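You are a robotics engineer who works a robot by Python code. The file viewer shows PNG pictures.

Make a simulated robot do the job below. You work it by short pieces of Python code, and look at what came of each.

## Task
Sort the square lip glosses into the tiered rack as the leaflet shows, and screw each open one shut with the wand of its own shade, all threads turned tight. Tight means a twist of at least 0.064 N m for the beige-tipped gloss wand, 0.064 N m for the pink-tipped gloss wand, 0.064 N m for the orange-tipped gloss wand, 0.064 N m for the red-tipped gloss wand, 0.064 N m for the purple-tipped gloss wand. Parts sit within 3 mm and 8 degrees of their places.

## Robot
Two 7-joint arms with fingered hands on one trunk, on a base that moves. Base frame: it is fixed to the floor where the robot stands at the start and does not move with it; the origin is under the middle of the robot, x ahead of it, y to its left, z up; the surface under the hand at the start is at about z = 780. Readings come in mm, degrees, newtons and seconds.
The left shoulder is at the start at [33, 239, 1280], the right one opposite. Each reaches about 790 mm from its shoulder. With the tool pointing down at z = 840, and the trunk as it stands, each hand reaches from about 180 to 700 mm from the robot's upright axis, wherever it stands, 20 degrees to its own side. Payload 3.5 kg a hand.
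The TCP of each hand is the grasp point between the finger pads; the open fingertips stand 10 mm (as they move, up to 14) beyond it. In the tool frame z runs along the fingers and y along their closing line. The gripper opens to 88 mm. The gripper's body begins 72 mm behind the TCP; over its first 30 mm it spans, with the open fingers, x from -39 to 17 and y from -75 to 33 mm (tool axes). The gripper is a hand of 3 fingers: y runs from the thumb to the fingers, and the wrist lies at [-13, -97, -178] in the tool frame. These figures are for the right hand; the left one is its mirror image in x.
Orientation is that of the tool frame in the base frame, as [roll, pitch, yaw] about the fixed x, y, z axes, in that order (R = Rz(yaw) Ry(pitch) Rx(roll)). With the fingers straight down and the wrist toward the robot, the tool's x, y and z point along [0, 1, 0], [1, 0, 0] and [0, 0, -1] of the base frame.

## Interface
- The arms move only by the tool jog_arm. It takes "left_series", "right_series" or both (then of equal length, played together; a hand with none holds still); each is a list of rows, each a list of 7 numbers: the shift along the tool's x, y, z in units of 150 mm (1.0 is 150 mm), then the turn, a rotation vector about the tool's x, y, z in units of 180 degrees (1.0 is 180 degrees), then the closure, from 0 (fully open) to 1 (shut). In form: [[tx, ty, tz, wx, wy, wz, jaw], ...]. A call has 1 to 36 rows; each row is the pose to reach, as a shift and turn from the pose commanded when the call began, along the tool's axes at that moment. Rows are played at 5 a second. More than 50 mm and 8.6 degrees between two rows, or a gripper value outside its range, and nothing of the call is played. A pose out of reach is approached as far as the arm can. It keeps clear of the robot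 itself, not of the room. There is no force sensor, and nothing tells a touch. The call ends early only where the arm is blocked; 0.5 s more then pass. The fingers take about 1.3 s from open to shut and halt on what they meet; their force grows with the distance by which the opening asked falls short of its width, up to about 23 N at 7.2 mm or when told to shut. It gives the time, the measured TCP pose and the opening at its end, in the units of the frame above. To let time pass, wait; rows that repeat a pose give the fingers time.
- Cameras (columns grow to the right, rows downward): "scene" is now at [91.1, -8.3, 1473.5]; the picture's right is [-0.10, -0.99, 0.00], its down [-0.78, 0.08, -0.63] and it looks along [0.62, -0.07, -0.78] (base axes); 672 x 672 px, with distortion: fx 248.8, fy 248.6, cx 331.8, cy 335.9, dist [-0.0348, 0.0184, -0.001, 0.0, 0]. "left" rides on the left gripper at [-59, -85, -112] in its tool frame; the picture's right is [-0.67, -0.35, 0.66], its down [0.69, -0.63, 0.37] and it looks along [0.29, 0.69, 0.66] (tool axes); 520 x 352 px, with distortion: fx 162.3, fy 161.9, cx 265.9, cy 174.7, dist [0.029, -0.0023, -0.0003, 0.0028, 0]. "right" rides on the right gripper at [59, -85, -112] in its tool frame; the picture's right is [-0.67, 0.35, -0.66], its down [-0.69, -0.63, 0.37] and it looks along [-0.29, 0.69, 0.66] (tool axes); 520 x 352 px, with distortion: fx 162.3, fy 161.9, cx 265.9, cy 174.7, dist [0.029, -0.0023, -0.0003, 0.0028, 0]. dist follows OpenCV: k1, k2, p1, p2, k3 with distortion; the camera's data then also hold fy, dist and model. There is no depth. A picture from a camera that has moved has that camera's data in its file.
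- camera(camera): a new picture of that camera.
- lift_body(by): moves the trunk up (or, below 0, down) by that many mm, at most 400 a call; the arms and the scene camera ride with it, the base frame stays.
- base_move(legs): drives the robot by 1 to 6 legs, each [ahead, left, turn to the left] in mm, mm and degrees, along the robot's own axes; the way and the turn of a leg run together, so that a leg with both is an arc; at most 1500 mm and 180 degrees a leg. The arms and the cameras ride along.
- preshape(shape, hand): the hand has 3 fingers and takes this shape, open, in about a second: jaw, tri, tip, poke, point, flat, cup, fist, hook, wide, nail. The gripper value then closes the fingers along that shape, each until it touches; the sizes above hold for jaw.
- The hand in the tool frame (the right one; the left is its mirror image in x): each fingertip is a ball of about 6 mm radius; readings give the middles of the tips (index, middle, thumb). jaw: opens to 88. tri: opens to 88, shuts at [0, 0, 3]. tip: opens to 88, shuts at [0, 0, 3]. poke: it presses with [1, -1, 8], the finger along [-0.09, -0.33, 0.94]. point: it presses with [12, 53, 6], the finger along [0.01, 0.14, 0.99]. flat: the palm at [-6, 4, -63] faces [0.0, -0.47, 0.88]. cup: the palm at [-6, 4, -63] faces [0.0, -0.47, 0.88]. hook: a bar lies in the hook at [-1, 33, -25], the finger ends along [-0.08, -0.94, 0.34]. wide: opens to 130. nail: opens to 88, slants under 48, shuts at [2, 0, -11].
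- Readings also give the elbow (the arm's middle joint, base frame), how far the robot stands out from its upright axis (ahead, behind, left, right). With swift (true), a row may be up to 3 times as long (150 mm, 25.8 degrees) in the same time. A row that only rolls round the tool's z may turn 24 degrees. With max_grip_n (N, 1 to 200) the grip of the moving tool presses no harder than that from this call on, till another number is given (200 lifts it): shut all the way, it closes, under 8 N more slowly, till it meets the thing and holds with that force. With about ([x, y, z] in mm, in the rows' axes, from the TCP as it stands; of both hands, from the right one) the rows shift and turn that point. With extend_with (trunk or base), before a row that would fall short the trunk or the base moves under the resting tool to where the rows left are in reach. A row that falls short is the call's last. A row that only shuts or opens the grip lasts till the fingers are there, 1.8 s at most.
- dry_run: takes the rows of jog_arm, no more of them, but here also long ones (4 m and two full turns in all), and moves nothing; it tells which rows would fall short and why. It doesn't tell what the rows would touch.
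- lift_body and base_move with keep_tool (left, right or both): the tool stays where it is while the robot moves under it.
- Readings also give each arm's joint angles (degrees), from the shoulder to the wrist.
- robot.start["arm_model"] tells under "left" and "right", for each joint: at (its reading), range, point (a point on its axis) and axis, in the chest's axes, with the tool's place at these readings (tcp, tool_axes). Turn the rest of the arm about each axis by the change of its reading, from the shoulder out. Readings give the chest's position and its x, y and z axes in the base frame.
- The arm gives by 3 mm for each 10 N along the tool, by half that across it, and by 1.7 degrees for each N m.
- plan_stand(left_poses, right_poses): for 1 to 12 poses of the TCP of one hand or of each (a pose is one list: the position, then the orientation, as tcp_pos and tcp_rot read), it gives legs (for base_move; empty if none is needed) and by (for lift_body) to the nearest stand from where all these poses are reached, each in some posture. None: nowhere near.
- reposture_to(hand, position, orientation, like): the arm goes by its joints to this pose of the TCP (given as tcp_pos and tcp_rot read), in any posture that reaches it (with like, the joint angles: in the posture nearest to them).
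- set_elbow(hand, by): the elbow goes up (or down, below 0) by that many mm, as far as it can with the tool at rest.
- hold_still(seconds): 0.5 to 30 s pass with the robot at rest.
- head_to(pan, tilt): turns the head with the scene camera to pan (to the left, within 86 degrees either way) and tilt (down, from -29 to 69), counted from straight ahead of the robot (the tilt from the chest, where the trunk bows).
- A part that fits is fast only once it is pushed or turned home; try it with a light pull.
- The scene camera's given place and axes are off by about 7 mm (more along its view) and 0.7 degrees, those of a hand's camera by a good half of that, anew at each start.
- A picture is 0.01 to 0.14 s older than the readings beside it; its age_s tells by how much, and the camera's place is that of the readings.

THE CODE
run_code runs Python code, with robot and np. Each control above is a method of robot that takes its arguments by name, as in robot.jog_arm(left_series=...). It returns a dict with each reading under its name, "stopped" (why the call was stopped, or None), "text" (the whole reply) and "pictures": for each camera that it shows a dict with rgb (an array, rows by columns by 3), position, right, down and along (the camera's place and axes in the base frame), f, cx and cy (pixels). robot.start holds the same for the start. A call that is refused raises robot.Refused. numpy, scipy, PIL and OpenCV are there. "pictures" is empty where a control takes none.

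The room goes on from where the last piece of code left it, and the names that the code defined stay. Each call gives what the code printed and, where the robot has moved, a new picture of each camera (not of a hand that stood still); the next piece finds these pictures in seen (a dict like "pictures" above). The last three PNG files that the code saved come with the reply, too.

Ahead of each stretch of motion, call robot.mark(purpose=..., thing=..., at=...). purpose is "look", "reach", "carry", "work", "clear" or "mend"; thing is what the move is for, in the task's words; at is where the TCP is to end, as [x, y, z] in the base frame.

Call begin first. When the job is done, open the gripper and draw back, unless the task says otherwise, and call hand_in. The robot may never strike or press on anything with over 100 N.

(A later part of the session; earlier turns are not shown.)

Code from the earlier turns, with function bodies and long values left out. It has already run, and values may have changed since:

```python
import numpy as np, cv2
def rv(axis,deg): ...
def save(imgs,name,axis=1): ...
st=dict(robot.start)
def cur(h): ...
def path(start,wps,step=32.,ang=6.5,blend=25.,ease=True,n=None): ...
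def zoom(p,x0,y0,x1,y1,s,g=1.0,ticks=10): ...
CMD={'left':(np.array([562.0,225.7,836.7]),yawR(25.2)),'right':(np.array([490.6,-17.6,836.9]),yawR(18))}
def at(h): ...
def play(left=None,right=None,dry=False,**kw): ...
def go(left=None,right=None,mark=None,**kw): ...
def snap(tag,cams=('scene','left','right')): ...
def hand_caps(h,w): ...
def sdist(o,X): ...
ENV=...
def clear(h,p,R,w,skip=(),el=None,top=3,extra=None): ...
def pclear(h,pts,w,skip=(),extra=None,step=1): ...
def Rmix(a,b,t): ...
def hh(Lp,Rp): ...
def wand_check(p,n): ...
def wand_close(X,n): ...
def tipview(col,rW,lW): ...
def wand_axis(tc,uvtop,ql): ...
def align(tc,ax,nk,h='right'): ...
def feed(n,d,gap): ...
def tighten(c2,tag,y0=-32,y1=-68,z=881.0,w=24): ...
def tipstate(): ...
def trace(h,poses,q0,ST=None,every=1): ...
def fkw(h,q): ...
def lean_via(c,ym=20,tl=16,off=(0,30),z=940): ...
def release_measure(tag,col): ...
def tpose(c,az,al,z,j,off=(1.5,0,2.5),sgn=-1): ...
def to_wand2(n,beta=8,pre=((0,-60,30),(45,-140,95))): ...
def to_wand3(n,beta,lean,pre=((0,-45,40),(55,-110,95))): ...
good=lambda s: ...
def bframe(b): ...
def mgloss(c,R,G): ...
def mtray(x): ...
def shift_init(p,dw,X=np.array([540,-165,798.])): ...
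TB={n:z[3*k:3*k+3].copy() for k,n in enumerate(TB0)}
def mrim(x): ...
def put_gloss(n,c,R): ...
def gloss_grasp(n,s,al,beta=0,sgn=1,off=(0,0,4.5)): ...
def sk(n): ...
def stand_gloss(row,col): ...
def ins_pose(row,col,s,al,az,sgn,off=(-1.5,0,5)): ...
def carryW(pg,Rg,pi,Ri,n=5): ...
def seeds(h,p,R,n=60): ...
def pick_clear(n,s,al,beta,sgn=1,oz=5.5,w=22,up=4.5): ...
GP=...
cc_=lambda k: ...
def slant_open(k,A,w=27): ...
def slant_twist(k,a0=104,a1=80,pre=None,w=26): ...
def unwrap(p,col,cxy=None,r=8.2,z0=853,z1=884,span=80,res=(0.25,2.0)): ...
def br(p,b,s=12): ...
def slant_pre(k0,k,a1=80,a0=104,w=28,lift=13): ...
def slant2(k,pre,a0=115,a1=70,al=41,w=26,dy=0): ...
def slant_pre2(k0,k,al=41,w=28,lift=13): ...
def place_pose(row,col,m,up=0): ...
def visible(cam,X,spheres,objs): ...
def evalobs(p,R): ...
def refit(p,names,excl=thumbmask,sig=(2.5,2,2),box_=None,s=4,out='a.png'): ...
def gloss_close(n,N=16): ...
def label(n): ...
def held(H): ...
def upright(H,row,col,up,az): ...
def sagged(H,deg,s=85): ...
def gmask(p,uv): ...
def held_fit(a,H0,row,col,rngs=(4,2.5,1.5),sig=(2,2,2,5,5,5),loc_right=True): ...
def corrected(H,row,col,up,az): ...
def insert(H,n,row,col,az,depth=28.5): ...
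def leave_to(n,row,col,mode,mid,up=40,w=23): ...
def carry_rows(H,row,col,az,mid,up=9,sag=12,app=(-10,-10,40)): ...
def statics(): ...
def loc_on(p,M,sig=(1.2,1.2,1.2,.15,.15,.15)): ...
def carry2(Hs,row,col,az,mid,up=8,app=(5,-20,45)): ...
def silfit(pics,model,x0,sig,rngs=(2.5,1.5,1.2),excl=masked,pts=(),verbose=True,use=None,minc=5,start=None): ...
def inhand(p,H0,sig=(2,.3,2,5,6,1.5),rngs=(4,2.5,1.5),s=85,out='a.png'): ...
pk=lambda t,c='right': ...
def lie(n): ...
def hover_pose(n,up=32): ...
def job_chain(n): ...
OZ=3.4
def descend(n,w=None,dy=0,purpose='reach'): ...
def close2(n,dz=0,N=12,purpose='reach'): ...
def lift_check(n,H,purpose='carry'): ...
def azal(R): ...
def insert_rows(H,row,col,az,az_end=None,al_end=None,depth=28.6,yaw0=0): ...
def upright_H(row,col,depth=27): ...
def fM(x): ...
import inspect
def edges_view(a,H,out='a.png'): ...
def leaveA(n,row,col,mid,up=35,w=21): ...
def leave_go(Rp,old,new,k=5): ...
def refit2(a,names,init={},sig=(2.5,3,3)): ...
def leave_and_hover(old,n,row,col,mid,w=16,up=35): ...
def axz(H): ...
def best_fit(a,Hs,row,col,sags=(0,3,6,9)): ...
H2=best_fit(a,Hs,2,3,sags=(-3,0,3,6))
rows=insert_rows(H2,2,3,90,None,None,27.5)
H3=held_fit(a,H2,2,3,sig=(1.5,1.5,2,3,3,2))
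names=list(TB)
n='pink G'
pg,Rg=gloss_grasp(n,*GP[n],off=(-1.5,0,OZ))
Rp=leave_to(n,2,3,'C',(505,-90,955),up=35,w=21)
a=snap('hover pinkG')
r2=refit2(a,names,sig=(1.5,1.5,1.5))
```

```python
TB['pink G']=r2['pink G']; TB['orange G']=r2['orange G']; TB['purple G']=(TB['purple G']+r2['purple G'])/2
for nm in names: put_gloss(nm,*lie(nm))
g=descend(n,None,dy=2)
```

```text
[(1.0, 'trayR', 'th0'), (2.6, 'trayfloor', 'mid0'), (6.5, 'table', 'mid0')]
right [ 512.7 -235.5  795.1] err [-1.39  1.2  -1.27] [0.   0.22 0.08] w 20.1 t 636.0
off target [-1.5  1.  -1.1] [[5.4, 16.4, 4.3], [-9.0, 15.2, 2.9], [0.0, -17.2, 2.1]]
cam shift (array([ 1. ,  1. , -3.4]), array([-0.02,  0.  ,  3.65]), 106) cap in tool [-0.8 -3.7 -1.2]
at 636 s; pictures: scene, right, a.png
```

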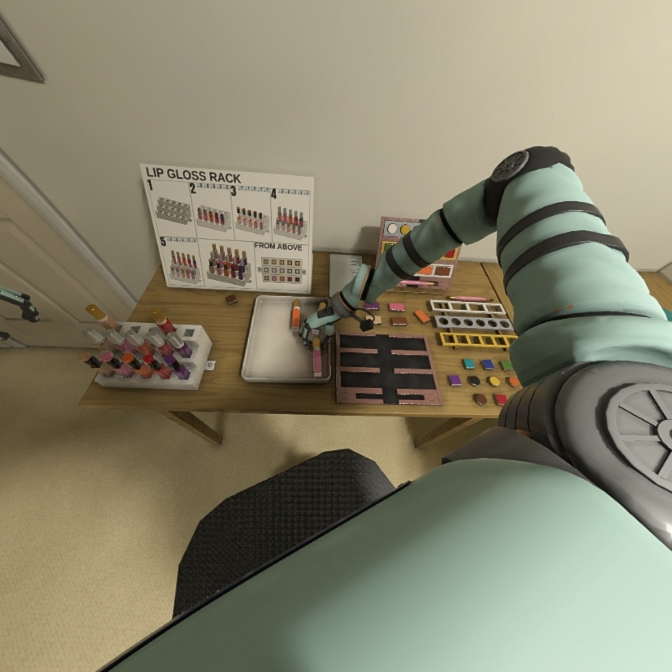

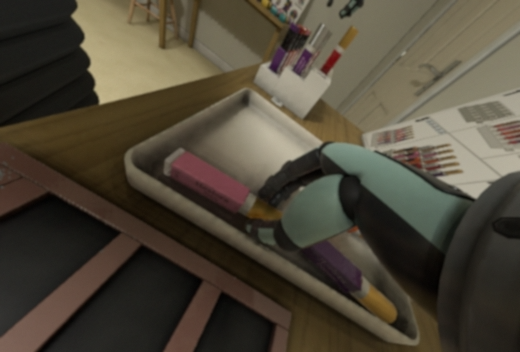

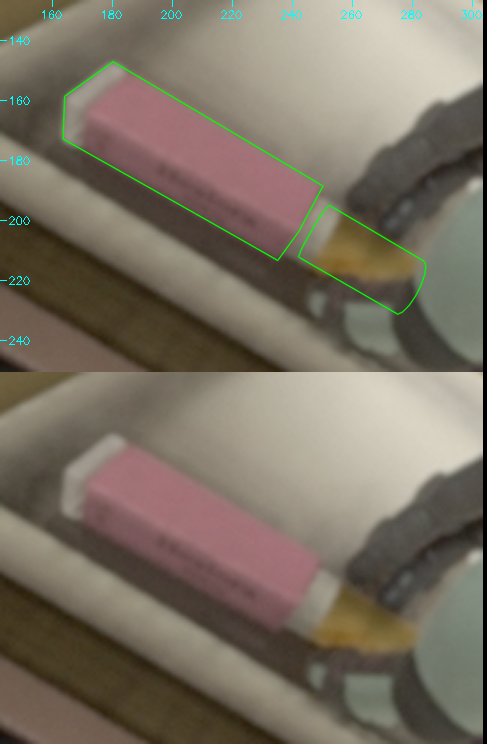

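```python
b=snap('pinkG down2',('scene','right'))
save([zoom(a['scene'],230,280,370,410,5,.7),zoom(b['scene'],230,280,370,410,5,.7)],'a.png')
r2=refit2(b,['pink G'],sig=(2.5,4,4)) if False else None
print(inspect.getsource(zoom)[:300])
```

```text
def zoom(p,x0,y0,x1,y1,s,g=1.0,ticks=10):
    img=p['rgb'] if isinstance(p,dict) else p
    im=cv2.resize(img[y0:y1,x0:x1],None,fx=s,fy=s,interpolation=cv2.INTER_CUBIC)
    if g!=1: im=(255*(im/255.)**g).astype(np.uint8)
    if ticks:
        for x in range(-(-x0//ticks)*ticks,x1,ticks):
at 636 s; pictures: a.png
```

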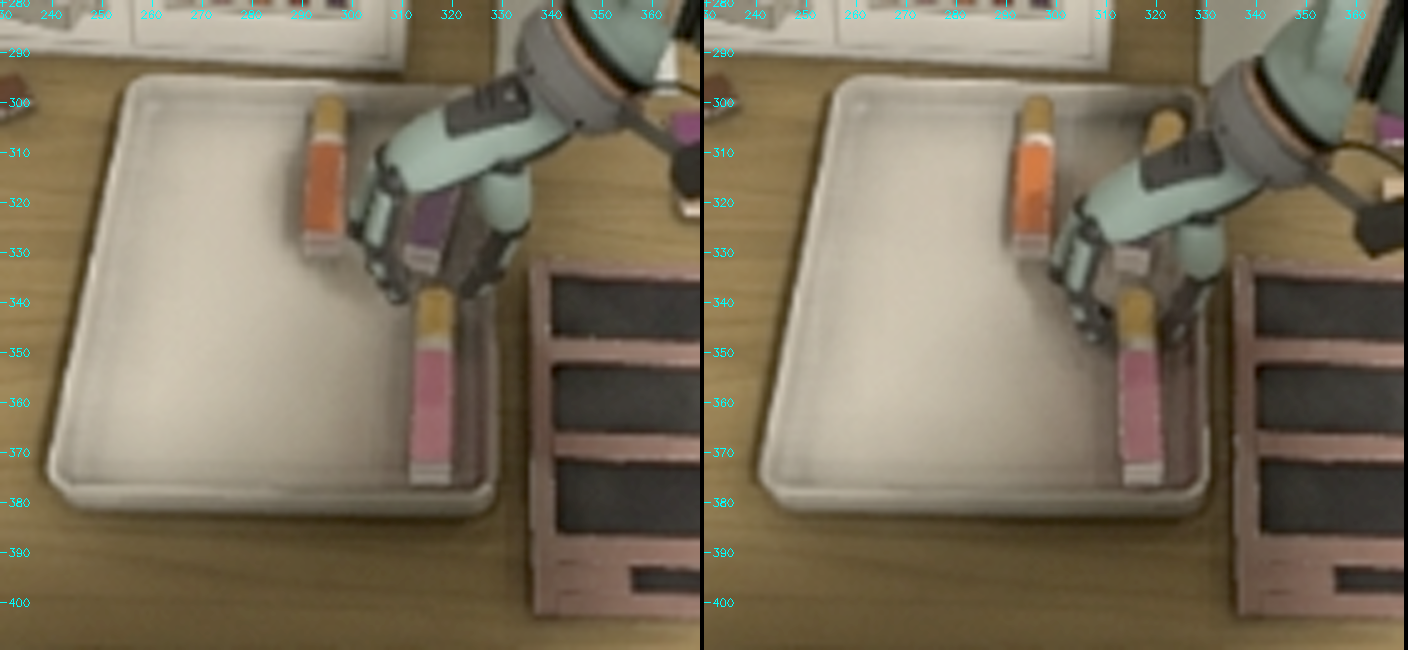

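```python
TB[n]=TB[n]+[0,-4,3]; r_=refit(b['right'],[n],excl=gmask,sig=(1.5,3,3)); TB.update(r_); print(TB[n])
for k in ('orange G','purple G'): TB[k]=TB[k]+[0,-3,0]
for nm in names: put_gloss(nm,*lie(nm))
for k in ('trayL','trayR','trayF','trayB'): o=ENV[k]; ENV[k]=(o[0],o[1]+[0,-3.3,0],o[2],o[3])
H=close2(n,0.3); T,R=cur('right'); c,Rb=lie(n); Hk=(R.T@(c-T),R.T@Rb); print('kinematic axis z',axz(Hk))
if min(axz(H),axz(Hk))<4.5:
    H1=lift_check(n,H if axz(H)<4.5 else Hk); print(st['right_fingertips'])
```

```text
pink G [0.5 0.1 1.3]
[ 429.33 -243.82    5.4 ]
right [ 513.8 -236.7  796.3] err [-0.29  0.   -0.37] [0.   0.22 0.08] w 11.1 t 636.8
[[4.1, 10.2, 3.9], [-9.0, 12.5, 4.6], [0.0, -14.6, 2.8]]
pink G closed grip point in tool [-0.8 -1.5  2.5] axis z at x=-2: 2.2 alpha 75.6 turn [-1.2 -0.4  1.1] tips 26.0
kinematic axis z 3.4585462288366484
right [ 513.6 -236.   821.1] err [-0.49  0.7  -0.57] [0.   0.12 0.08] w 11.5 t 638.1
pink G up grip point in tool [-1.9 -1.3  3.9] axis z at x=-2: 3.8 alpha 76.2 turn [1.4 4.6 0.5] tips 25.8
[[4.7, 11.3, 2.8], [-10.6, 12.2, 3.8], [-0.1, -14.1, 2.9]]
at 638 s; pictures: scene, right, a.png
```

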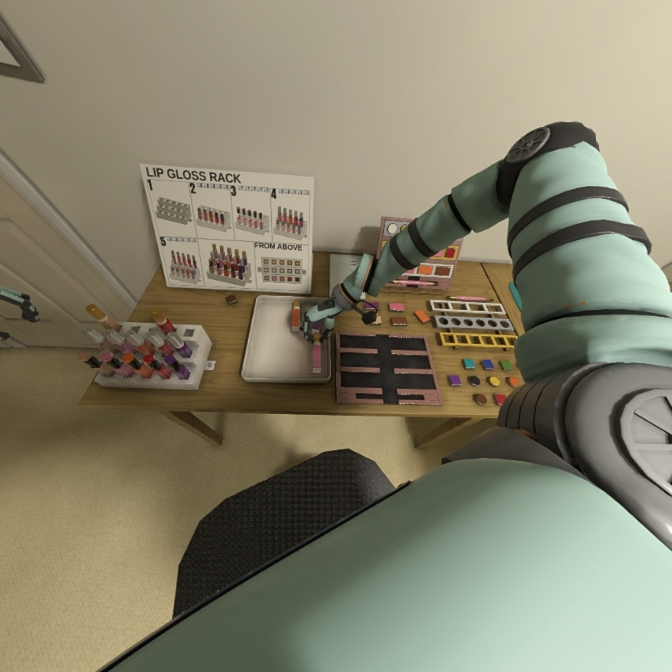

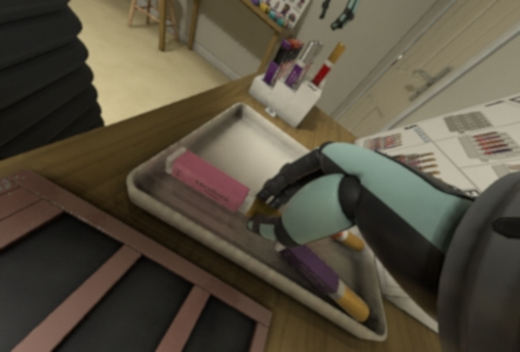

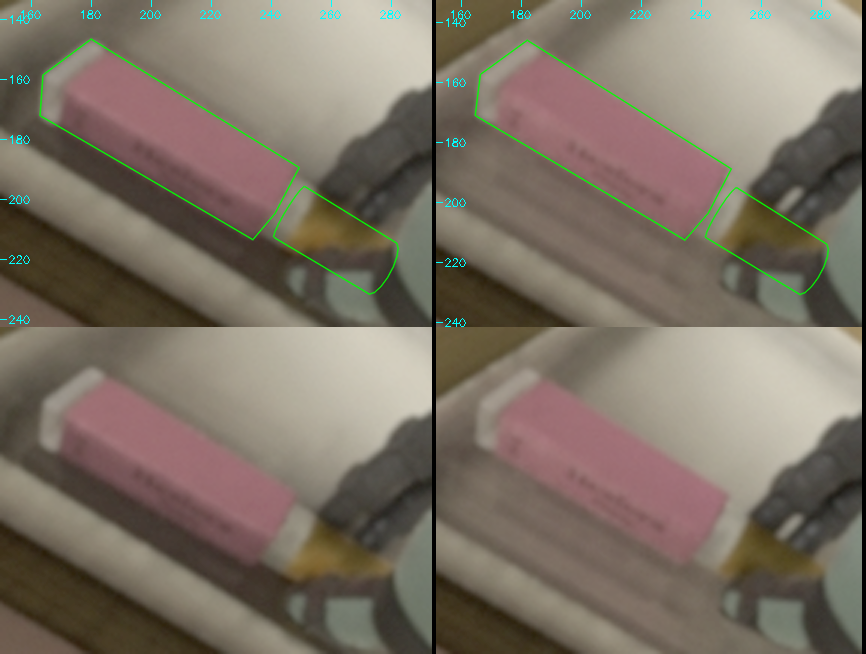

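```python
Hm=((H[0]+H1[0])/2,Rmix(H[1],H1[1],.5)); Hs=sagged(Hm,2)
print(upright(Hs,2,1,8,5)[0],azal(upright(Hs,2,1,8,5)[1]))
for mid,app in (((535,-60,985),(12,-20,55)),((545,-30,1010),(15,-20,60)),((560,0,1000),(25,-20,50))):
    try: Rp=carry2(Hs,2,1,5,mid,app=app)
    except AssertionError: print('no',mid)
```

```text
[481.56 171.43 950.73] (np.float64(4.621141184439533), np.float64(73.87435961606697))
23 held (12, (-5.6, 'g_r23cap', 'held')) (50, 21) (array([ 323., -422.,  869.,  416.]), np.float64(365.0), np.float64(552.0)) True [(-0.5, 'g_r10cap', 'idx1'), (1.7, 'g_r20cap', 'mid0'), (3.8, 'g_r12cap', 'th1')]
no (535, -60, 985)
dry 24 right hand would fall short: row 17 (row 17: the arm would meet the robot's body; short by 31.0 mm and 6.0 degrees; another posture of the arm reaches the last pose; with extend_with the robot looks for a place from which the rows are in reach)
right fingertips at the last pose, as now bent (base frame): [[483.0, 183.0, 909.0], [487.0, 184.0, 923.0], [486.0, 158.0, 912.0]]
23 held (11, (-4.3, 'g_r23cap', 'held')) (50, 21) (array([ 323., -422.,  869.,  416.]), np.float64(374.0), np.float64(552.0)) False [(-0.5, 'g_r10cap', 'idx1'), (1.7, 'g_r20cap', 'mid0'), (3.8, 'g_r12cap', 'th1')]
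no (545, -30, 1010)
24 held (12, (1.4, 'g_r23cap', 'held')) (50, 22) (array([ 323., -422.,  869.,  416.]), np.float64(382.0), np.float64(552.0)) True [(-0.5, 'g_r10cap', 'idx1'), (1.7, 'g_r20cap', 'mid0'), (3.8, 'g_r12cap', 'th1')]
no (560, 0, 1000)
at 638 s; pictures: scene
```

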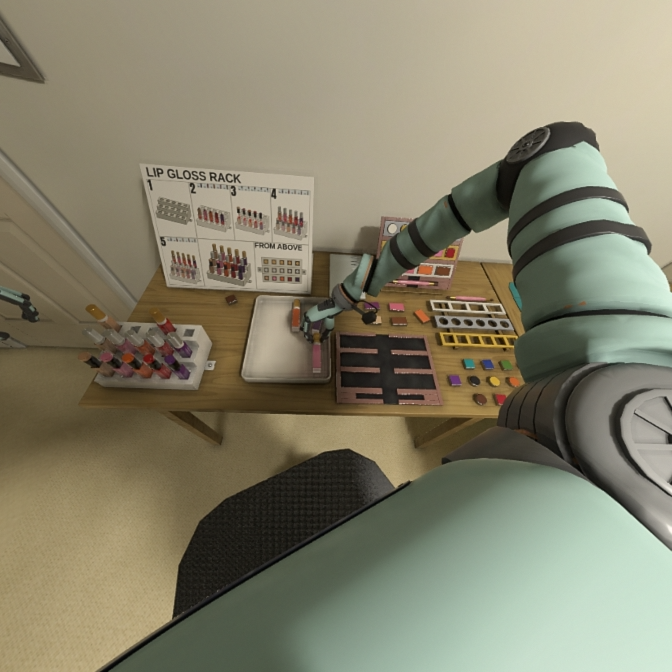

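```python
def carry3(Hs,row,col,az,mids,up=8,app=(12,-12,45),quiet=False):
    p0,R0=CMD['right']; tgt,Rt=upright(Hs,row,col,up,az)
    W=[(p0+[-6,5,50],Rmix(R0,Rt,.05),1)]+[(np.array(m[:3],float),Rmix(R0,Rt,m[3]),1) for m in mids]+[(tgt+app,Rmix(R0,Rt,.99),1),(tgt+[0,0,14],Rt,1)]
    Rp=path(at('right'),W,step=34,ang=6.5,blend=26)+[(tgt+[0,0,4],Rt,1),(tgt,Rt,1)]
    c1=pclear('right',Rp[3:-5],16,extra=held(Hs)); c2=pclear('right',Rp[-5:],16,extra=held(Hs)); okk=play(None,Rp+[(tgt-[0,0,up+29],Rt,1)],dry=True)
    print(len(Rp),'held',c1,c2,hh([at('left')],Rp),okk); return Rp,okk
for mids,app in (([(535,-70,940,.6),(535,85,1000,.95)],(18,-10,42)),([(535,-80,935,.55),(540,80,1015,.92)],(15,-12,50))):
    Rp,okk=carry3(Hs,2,1,5,mids,app=app)
```

```text
25 held (14, (20.8, 'g_r23cap', 'held')) (4, (4.1, 'tier2', 'held')) (50, 23) True
25 held (14, (20.6, 'g_r23cap', 'held')) (4, (4.1, 'tier2', 'held')) (50, 23) True
at 638 s; pictures: scene
```

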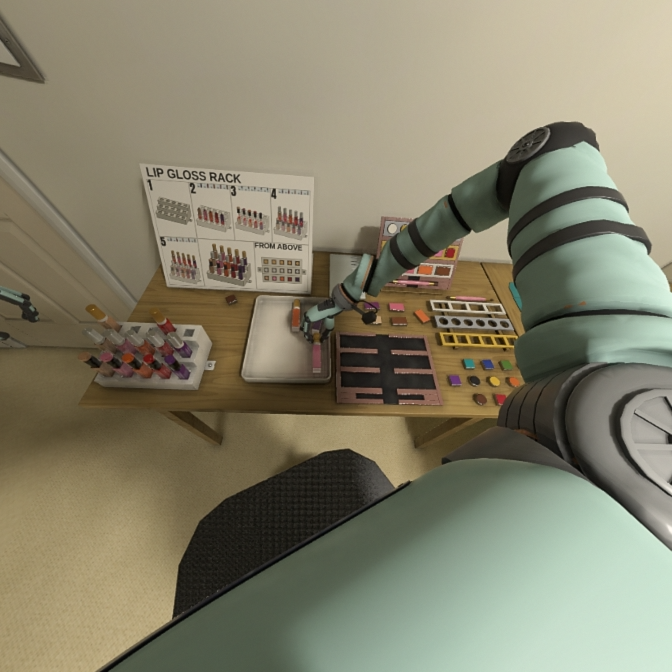

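```python
Rp,okk=carry3(Hs,2,1,5,[(535,-70,940,.6),(535,85,1000,.95)],app=(18,-10,42)); assert okk
go(right=Rp,mark=('carry',label(n),upright(Hs,2,1,-28,5)[0]))
a=snap('pinkG over',('left','right')); H2=best_fit(a,Hs,2,1,sags=(-3,0,3,6)); print(st['right_fingertips'],st['right_elbow'],st['right_joint angles'])
```

```text
25 held (14, (20.8, 'g_r23cap', 'held')) (4, (4.1, 'tier2', 'held')) (50, 23) True
right [483.2 174.3 950. ] err [ 1.64  2.87 -0.73] [ 0.16 -0.1  -0.13] w 12.3 t 644.4
-3 73 n [24, 50] rms 0.42 foot-hole [-0.25  3.25  8.66] lean [ 1.2 -0. ] yaw 3.5 alpha 75.2
0 66 n [21, 49] rms 0.41 foot-hole [-0.14  3.23  8.69] lean [ 1.1 -0.1] yaw 3.5 alpha 75.0
3 66 n [21, 49] rms 0.42 foot-hole [-0.1   3.22  8.69] lean [ 1.  -0.1] yaw 3.5 alpha 75.0
6 65 n [21, 49] rms 0.44 foot-hole [-0.05  3.21  8.69] lean [ 1.  -0.1] yaw 3.4 alpha 74.9
loc left [-0.14  0.03 -0.33  0.05  0.02  0.03] 45 0.66
loc right [-0.33 -0.32 -0.37  0.   -0.03  0.02] 11 0.52
[-0.32 -0.39  0.11  0.32 -0.21  2.19] sd [0.48 0.36 0.18 0.43 0.56 1.65] n [20, 47] rms 0.34
foot-hole [-0.27  3.26  8.76] lean [ 1.  -0.3] yaw 5.7 alpha 75.0
[[4.7, 11.3, 2.8], [-9.0, 10.9, 3.2], [-0.3, -13.2, 2.0]] [376.4, -196.6, 1130.2] [102.2, -6.8, -101.2, 58.2, 33.5, -75.6, 57.1]
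at 644 s; pictures: scene, right, a.png, b.png
```

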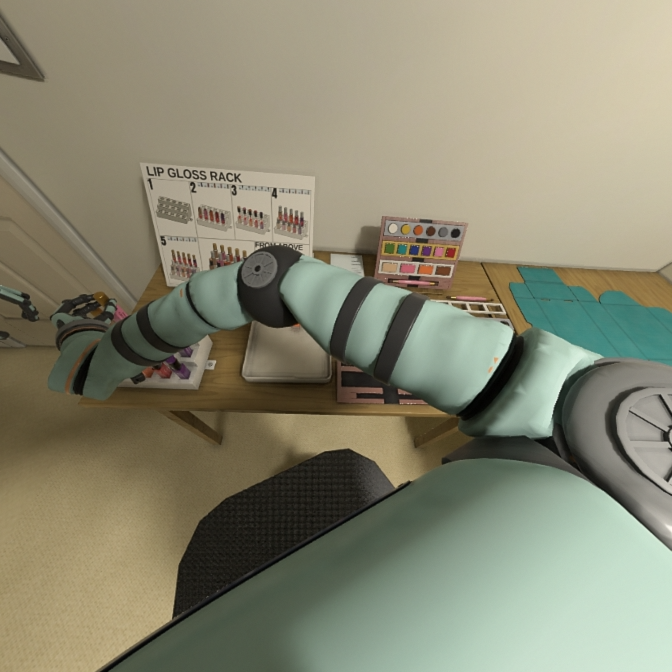

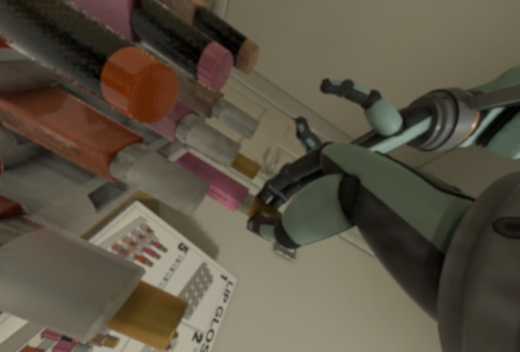

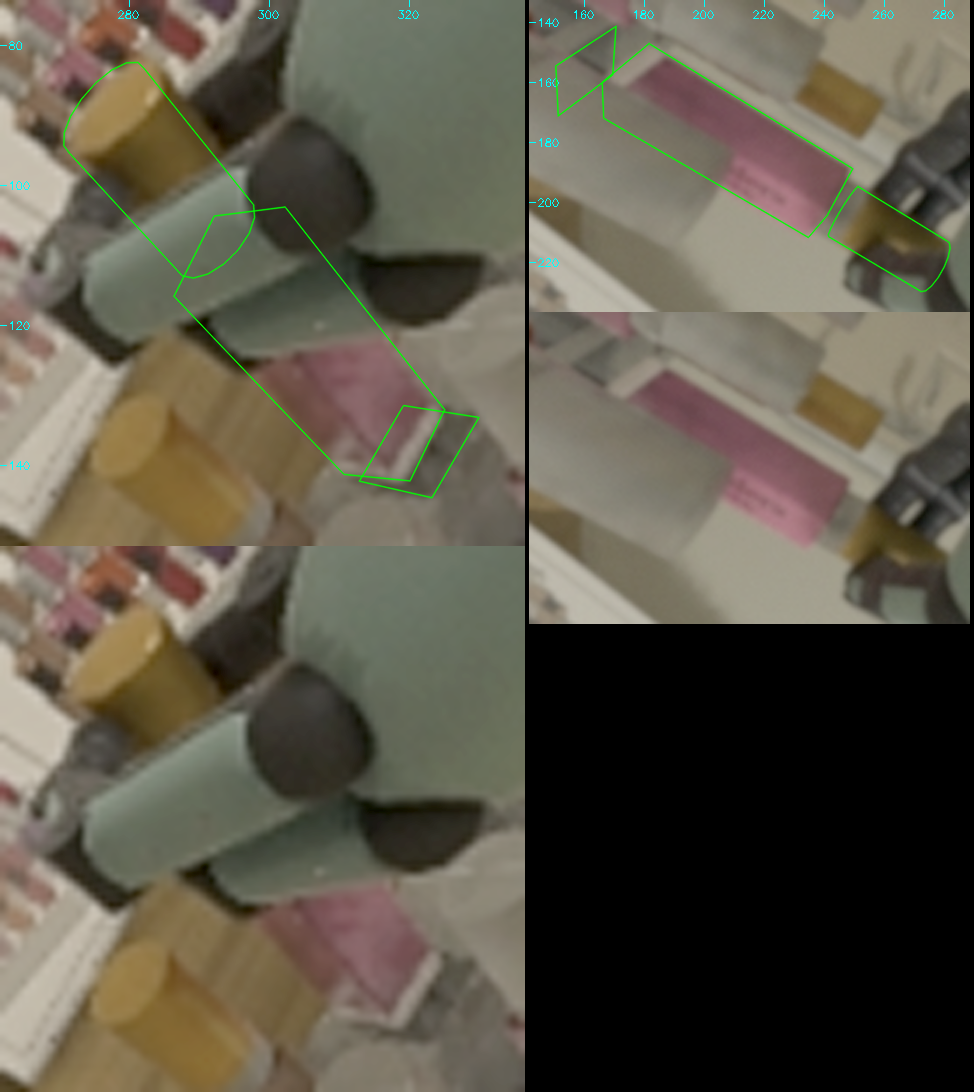

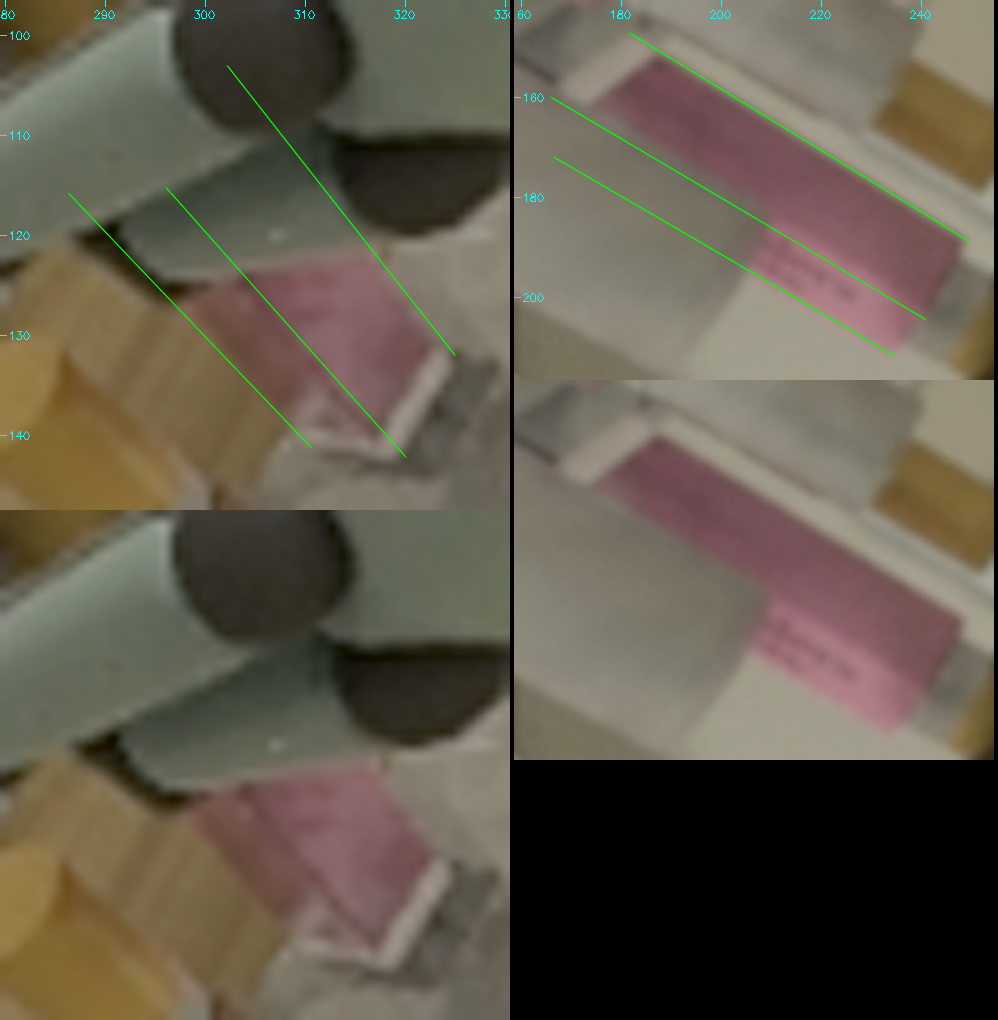

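```python
H2b=(H2[0],H2[1]@rv([0,0,1],-2.7))
for az_e,al_e in ((7,66),(7,64)):
    rows=insert_rows(H2b,2,1,5,az_e,al_e,27.5)
    S_,N=hand_caps('right',14); m=np.array([k in('cam','flange','wrist','palm') for k in N])
    print([round(min((sdist(o,p+S_[m,:3]@R.T)-S_[m,3]).min() for o in ENV.values()),1) for p,R,_ in rows], play(None,rows,dry=True))
```

```text
az,alpha [ 1.5 74.9] -> [ 7. 66.] clear (10, (5.0, 'g_r10cap', 'idx1')) open [(4.1, 'g_r10cap', 'idx1'), (5.1, 'g_r20cap', 'mid0')]
[np.float64(30.9), np.float64(29.8), np.float64(28.1), np.float64(26.1), np.float64(25.3), np.float64(25.3), np.float64(25.6), np.float64(25.6), np.float64(24.9), np.float64(23.9), np.float64(23.4)] True
az,alpha [ 1.5 74.9] -> [ 7. 64.] clear (10, (6.0, 'g_r10cap', 'idx1')) open [(4.9, 'g_r20cap', 'mid0'), (5.2, 'g_r10cap', 'idx1')]
[np.float64(30.9), np.float64(29.8), np.float64(28.1), np.float64(26.1), np.float64(25.6), np.float64(26.3), np.float64(27.3), np.float64(28.0), np.float64(27.6), np.float64(26.4), np.float64(25.5)] True
at 644 s; pictures: scene
```

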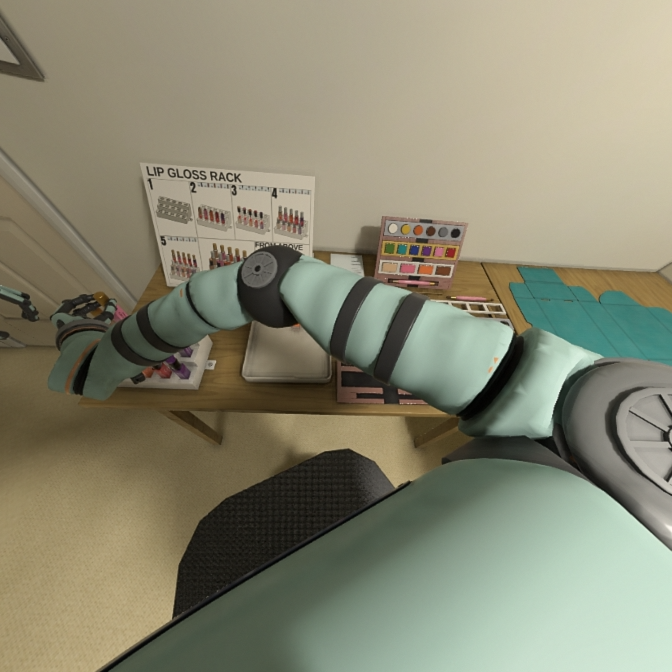

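```python
rows=insert_rows(H2b,2,1,5,7,66,27.5); print(rows[0][0]-CMD['right'][0])
go(right=[rows[0],(rows[1][0]-[0,0,.5],rows[1][1],1)],mark=('carry',label(n),rows[-1][0]))
a=snap('pinkG +2.5',('left','right')); H3=held_fit(a,H2b,2,1,rngs=(2.5,1.5),sig=(1.5,1.5,2,2,2,1)); print(st['right_fingertips'], (H3[0]-H2b[0]).round(1))
```

```text
az,alpha [ 1.5 74.9] -> [ 7. 66.] clear (10, (5.0, 'g_r10cap', 'idx1')) open [(4.1, 'g_r10cap', 'idx1'), (5.1, 'g_r20cap', 'mid0')]
[-1.17 -2.68 -3.81]
right [481.5 169.1 944.3] err [ 1.11  0.35 -0.12] [-0.08  0.19 -0.19] w 12.3 t 645.2
loc left [ 0.04  0.11 -0.33  0.01  0.04  0.  ] 46 0.79
loc right [ 0.08  0.35 -0.36 -0.01 -0.01 -0.02] 13 0.92
[ 0.7   1.86 -2.14  0.4  -1.15  0.46] sd [0.54 0.36 0.18 0.37 0.48 0.93] n [14, 66] rms 0.38
foot-hole [ 1.43 -0.4   0.97] lean [-0.8 -0.2] yaw 0.4 alpha 73.8
[[4.7, 11.3, 2.8], [-9.0, 10.9, 3.2], [-0.3, -13.2, 2.0]] [1.5 2.3 2.9]
at 645 s; pictures: scene, right, a.png
```

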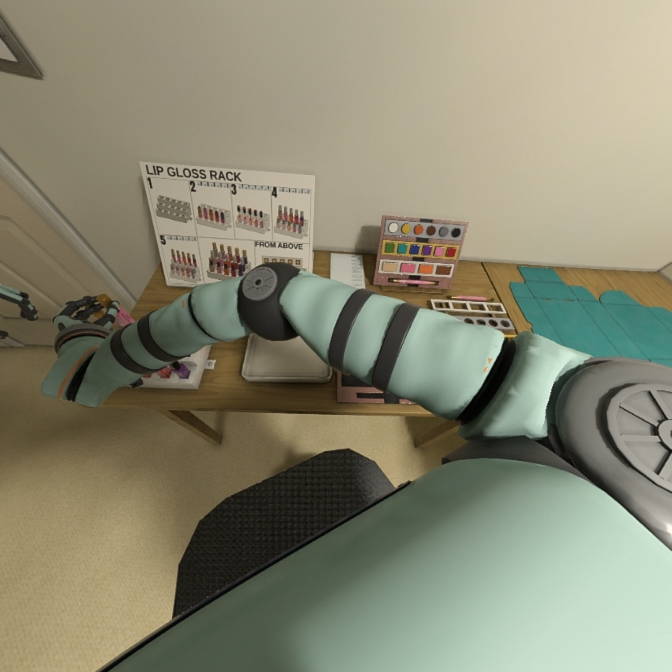

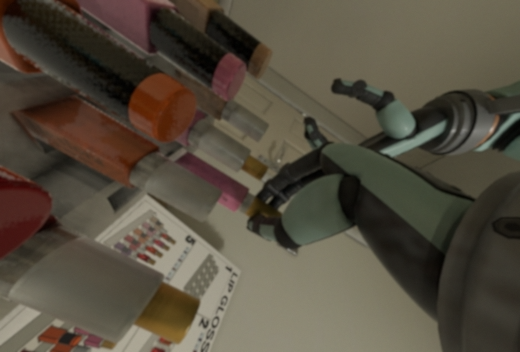

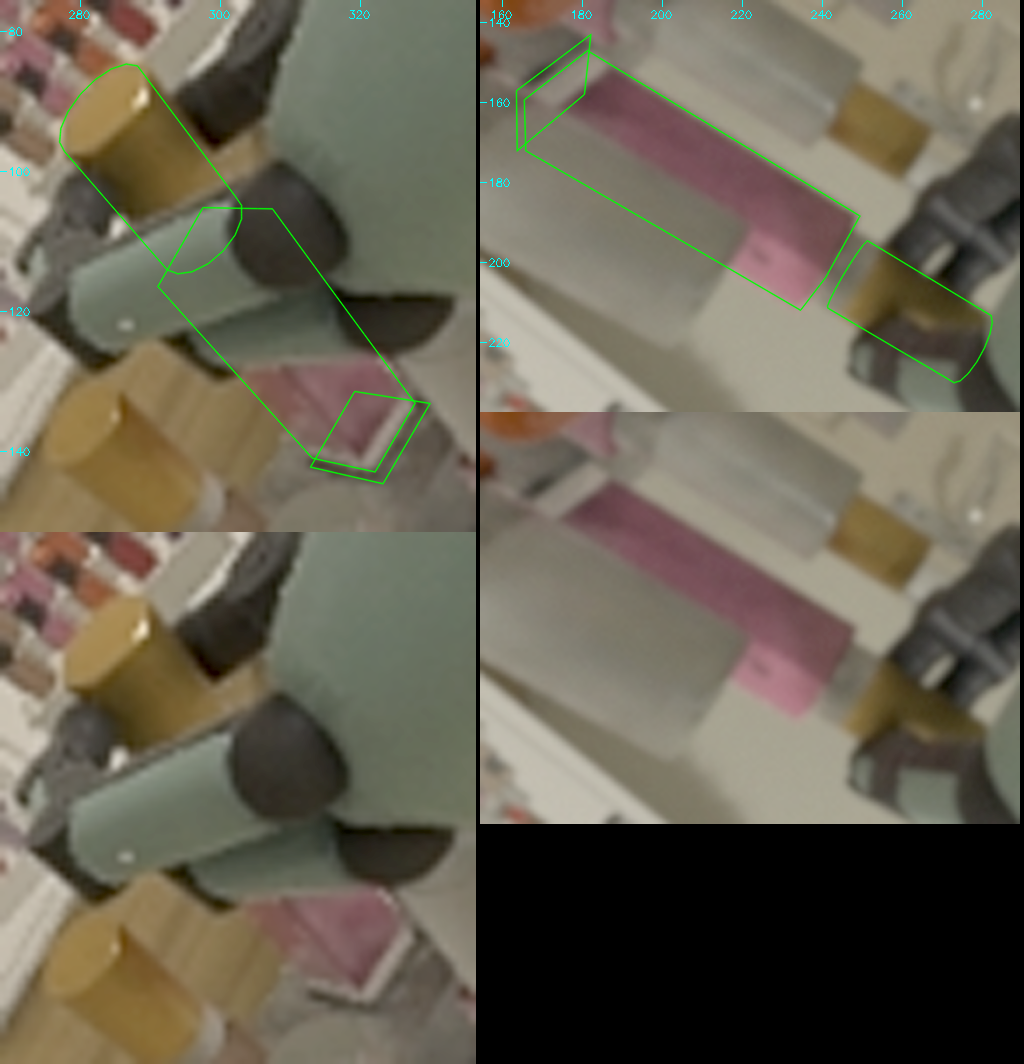

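```python
d=np.array([-.7,.2,0]); rows=[(p+d,R,j) for p,R,j in rows]
go(right=[(rows[2][0]+[0,0,1.5],rows[2][1],1),(rows[2][0]-[0,0,1],rows[2][1],1),rows[3]],mark=('carry',label(n),rows[-1][0]))
a=snap('pinkG -4',('left','right')); H4=held_fit(a,H3,2,1,rngs=(2.5,1.5),sig=(1.5,1.5,2,2,2,1)); print(st['right_fingertips'], (H4[0]-H3[0]).round(1))
```

```text
right [481.2 169.5 937.5] err [ 1.51  0.55 -0.42] [-0.11  0.2  -0.18] w 12.3 t 646.3
loc left [ 0.07  0.11 -0.56 -0.    0.04 -0.  ] 51 0.88
loc right [ 0.31  0.18  0.2  -0.01  0.02 -0.01] 6 0.54
[-1.08 -0.64  0.82  1.87 -0.71  0.13] sd [0.56 0.3  0.21 0.79 0.63 0.97] n [14, 23] rms 0.44
foot-hole [ 1.09  2.1  -4.94] lean [-1.5 -2. ] yaw 0.5 alpha 73.1
[[4.7, 11.3, 2.8], [-9.0, 10.9, 3.2], [-0.3, -13.2, 2.0]] [-0.8  2.2 -0.2]
at 646 s; pictures: scene, right, a.png
```

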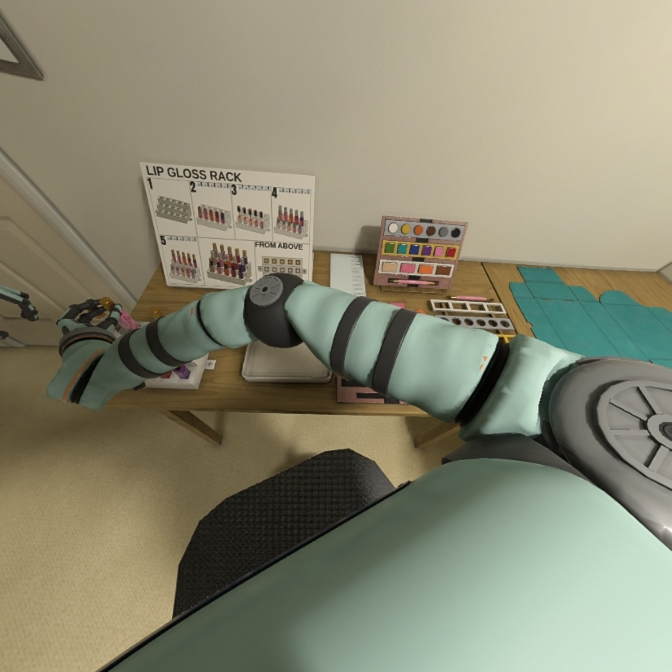

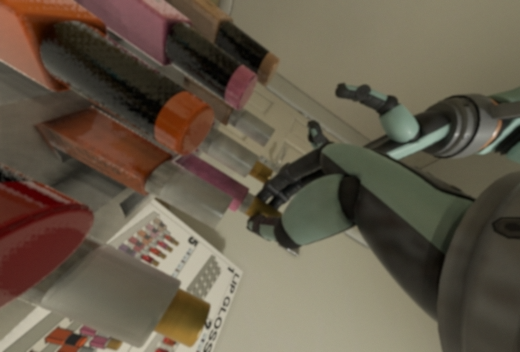

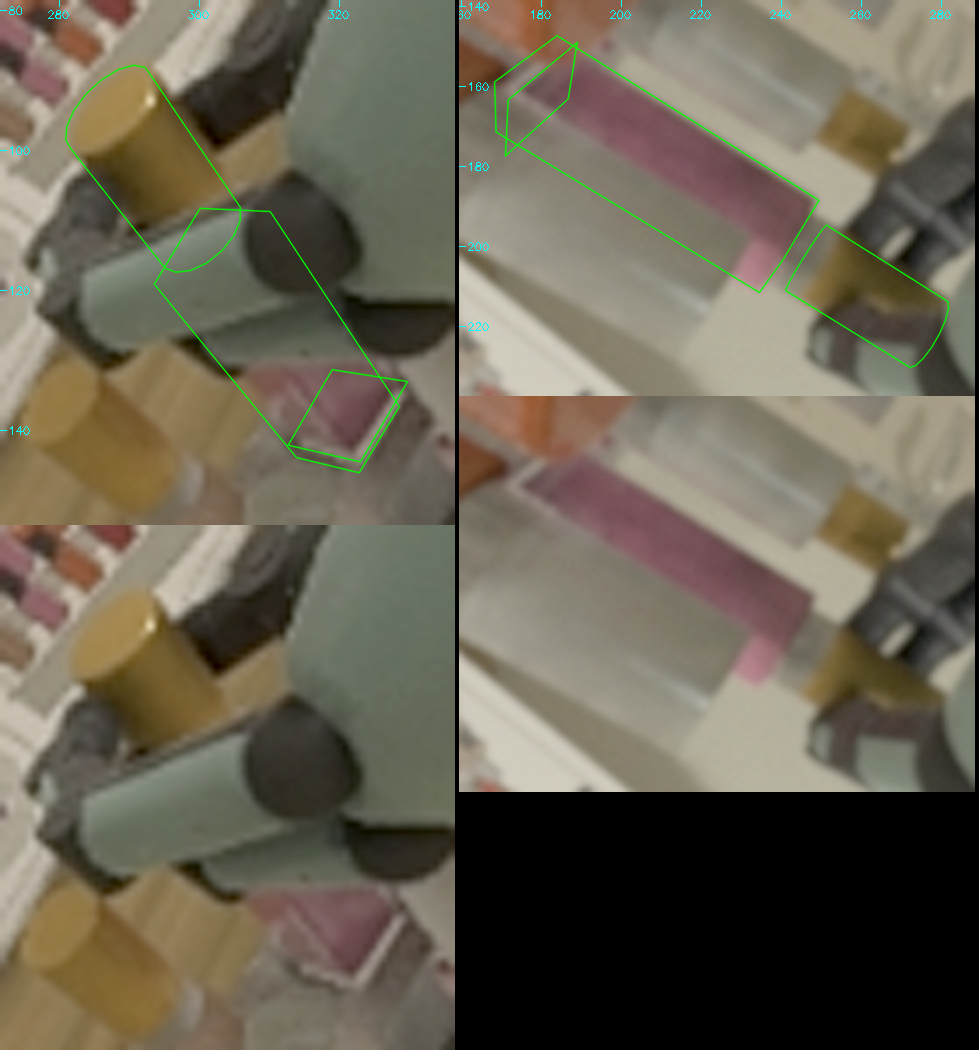

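```python
go(right=rows[4:],mark=('carry',label(n),rows[-1][0]))
a=snap('pinkG seated',('left','right')); H5=held_fit(a,upright_H(2,1),2,1,sig=(1.5,1.5,2,3,3,2),loc_right=False); print(st['right_fingertips'])
TB.pop('pink G',None); names=list(TB)
for s_,al,be in ((83,76,8),(82,78,8),(84,78,8)):
    pg,Rg=gloss_grasp('orange G',s_,al,be,off=(-1.5,0,OZ)); print(s_,al,be,pg.round(),clear('right',pg,Rg,23,skip=['g_orange G'],top=4))
```

```text
right [479.8 170.1 915.2] err [0.49 1.48 0.29] [ 0.23  0.17 -0.21] w 12.3 t 647.9
loc left [-0.    0.08 -0.34  0.02  0.03  0.01] 45 0.8
[-0.4  -0.53  0.85  1.26  0.18 -0.03] sd [0.83 0.62 0.8  2.   2.27 2.  ] n [9, 14] rms 0.38
foot-hole [ -0.67   1.33 -26.13] lean [ 0.2 -1.3] yaw -0.0 alpha 65.9
[[5.0, 10.1, 3.6], [-9.0, 10.9, 3.2], [-0.3, -13.2, 2.0]]
83 76 8 [ 642. -174.  796.] [(2.4, 'trayfloor', 'th0'), (5.2, 'trayB', 'mid1'), (6.3, 'table', 'th0'), (33.1, 'g_purple Gcap', 'th1')]
82 78 8 [ 641. -174.  796.] [(2.3, 'trayfloor', 'th0'), (6.2, 'table', 'th0'), (6.6, 'trayB', 'mid1'), (32.8, 'g_purple Gcap', 'th1')]
84 78 8 [ 643. -174.  796.] [(2.3, 'trayfloor', 'th0'), (4.8, 'trayB', 'mid0'), (6.2, 'table', 'th0'), (33.2, 'g_purple Gcap', 'th1')]
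at 648 s; pictures: scene, right, a.png
```

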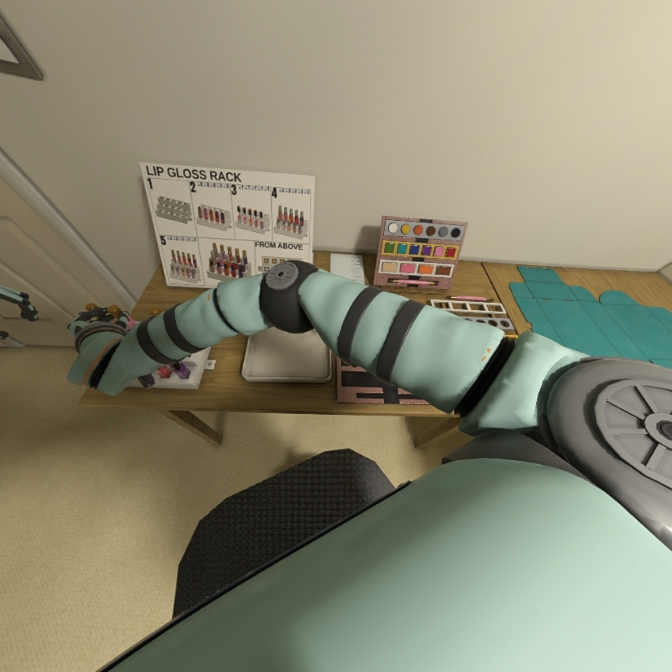

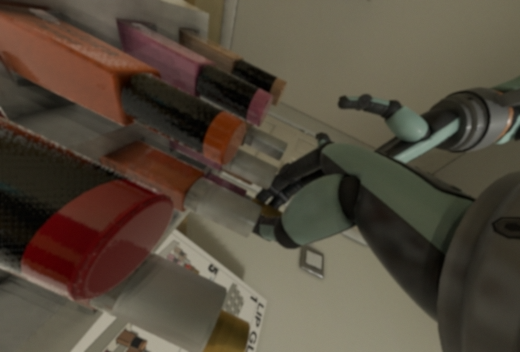

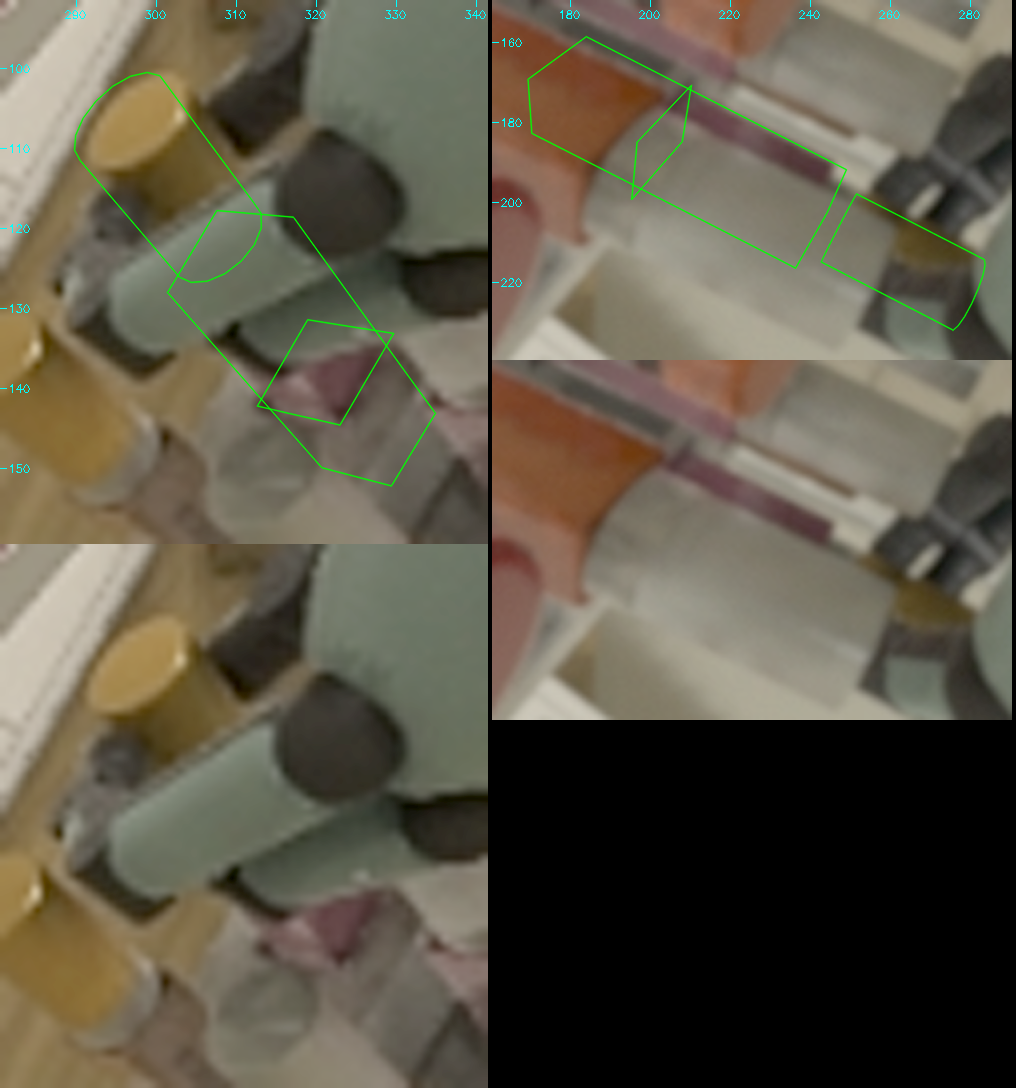

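```python
n='orange G'; GP[n]=(84,77,8); mid=(550,0,990)
Rp=leaveA(n,2,1,mid,w=24); cl=pclear('right',Rp[4:],24); pg,Rg=gloss_grasp(n,*GP[n],off=(-1.5,0,OZ))
if cl[1][0]>10 and play(None,Rp+[(pg,Rg,Rp[-1][2])],dry=True):
    leave_and_hover('pink G',n,2,1,mid,w=24)
    a=snap('hover orangeG'); r2=refit2(a,names,sig=(2,2.5,2.5))
```

```text
22 (0, (4.0, 'g_r10cap', 'idx1')) (0, (13.6, 'g_r21cap', 'idx0')) (53, 4) (array([ 397., -344.,  943.,  480.]), np.float64(456.0), np.float64(551.0))
22 (0, (4.0, 'g_r10cap', 'idx1')) (0, (13.6, 'g_r21cap', 'idx0')) (53, 4) (array([ 397., -344.,  943.,  480.]), np.float64(456.0), np.float64(551.0))
right [480.3 168.5 915.2] err [ 0.99 -0.12  0.29] [ 0.23  0.27 -0.21] w 18.5 t 649.1
right [ 643.2 -173.5  829.8] err [ 0.47  0.47 -1.31] [0.07 0.24 0.02] w 22.5 t 654.3
orange G [ 559.4 -179.3    3. ] [-0.1 -1.2 -0.2]
purple G [ 553.8 -229.5  -10.4] [ 1.3  1.2 -0.9]
at 654 s; pictures: scene, right, a.png
```

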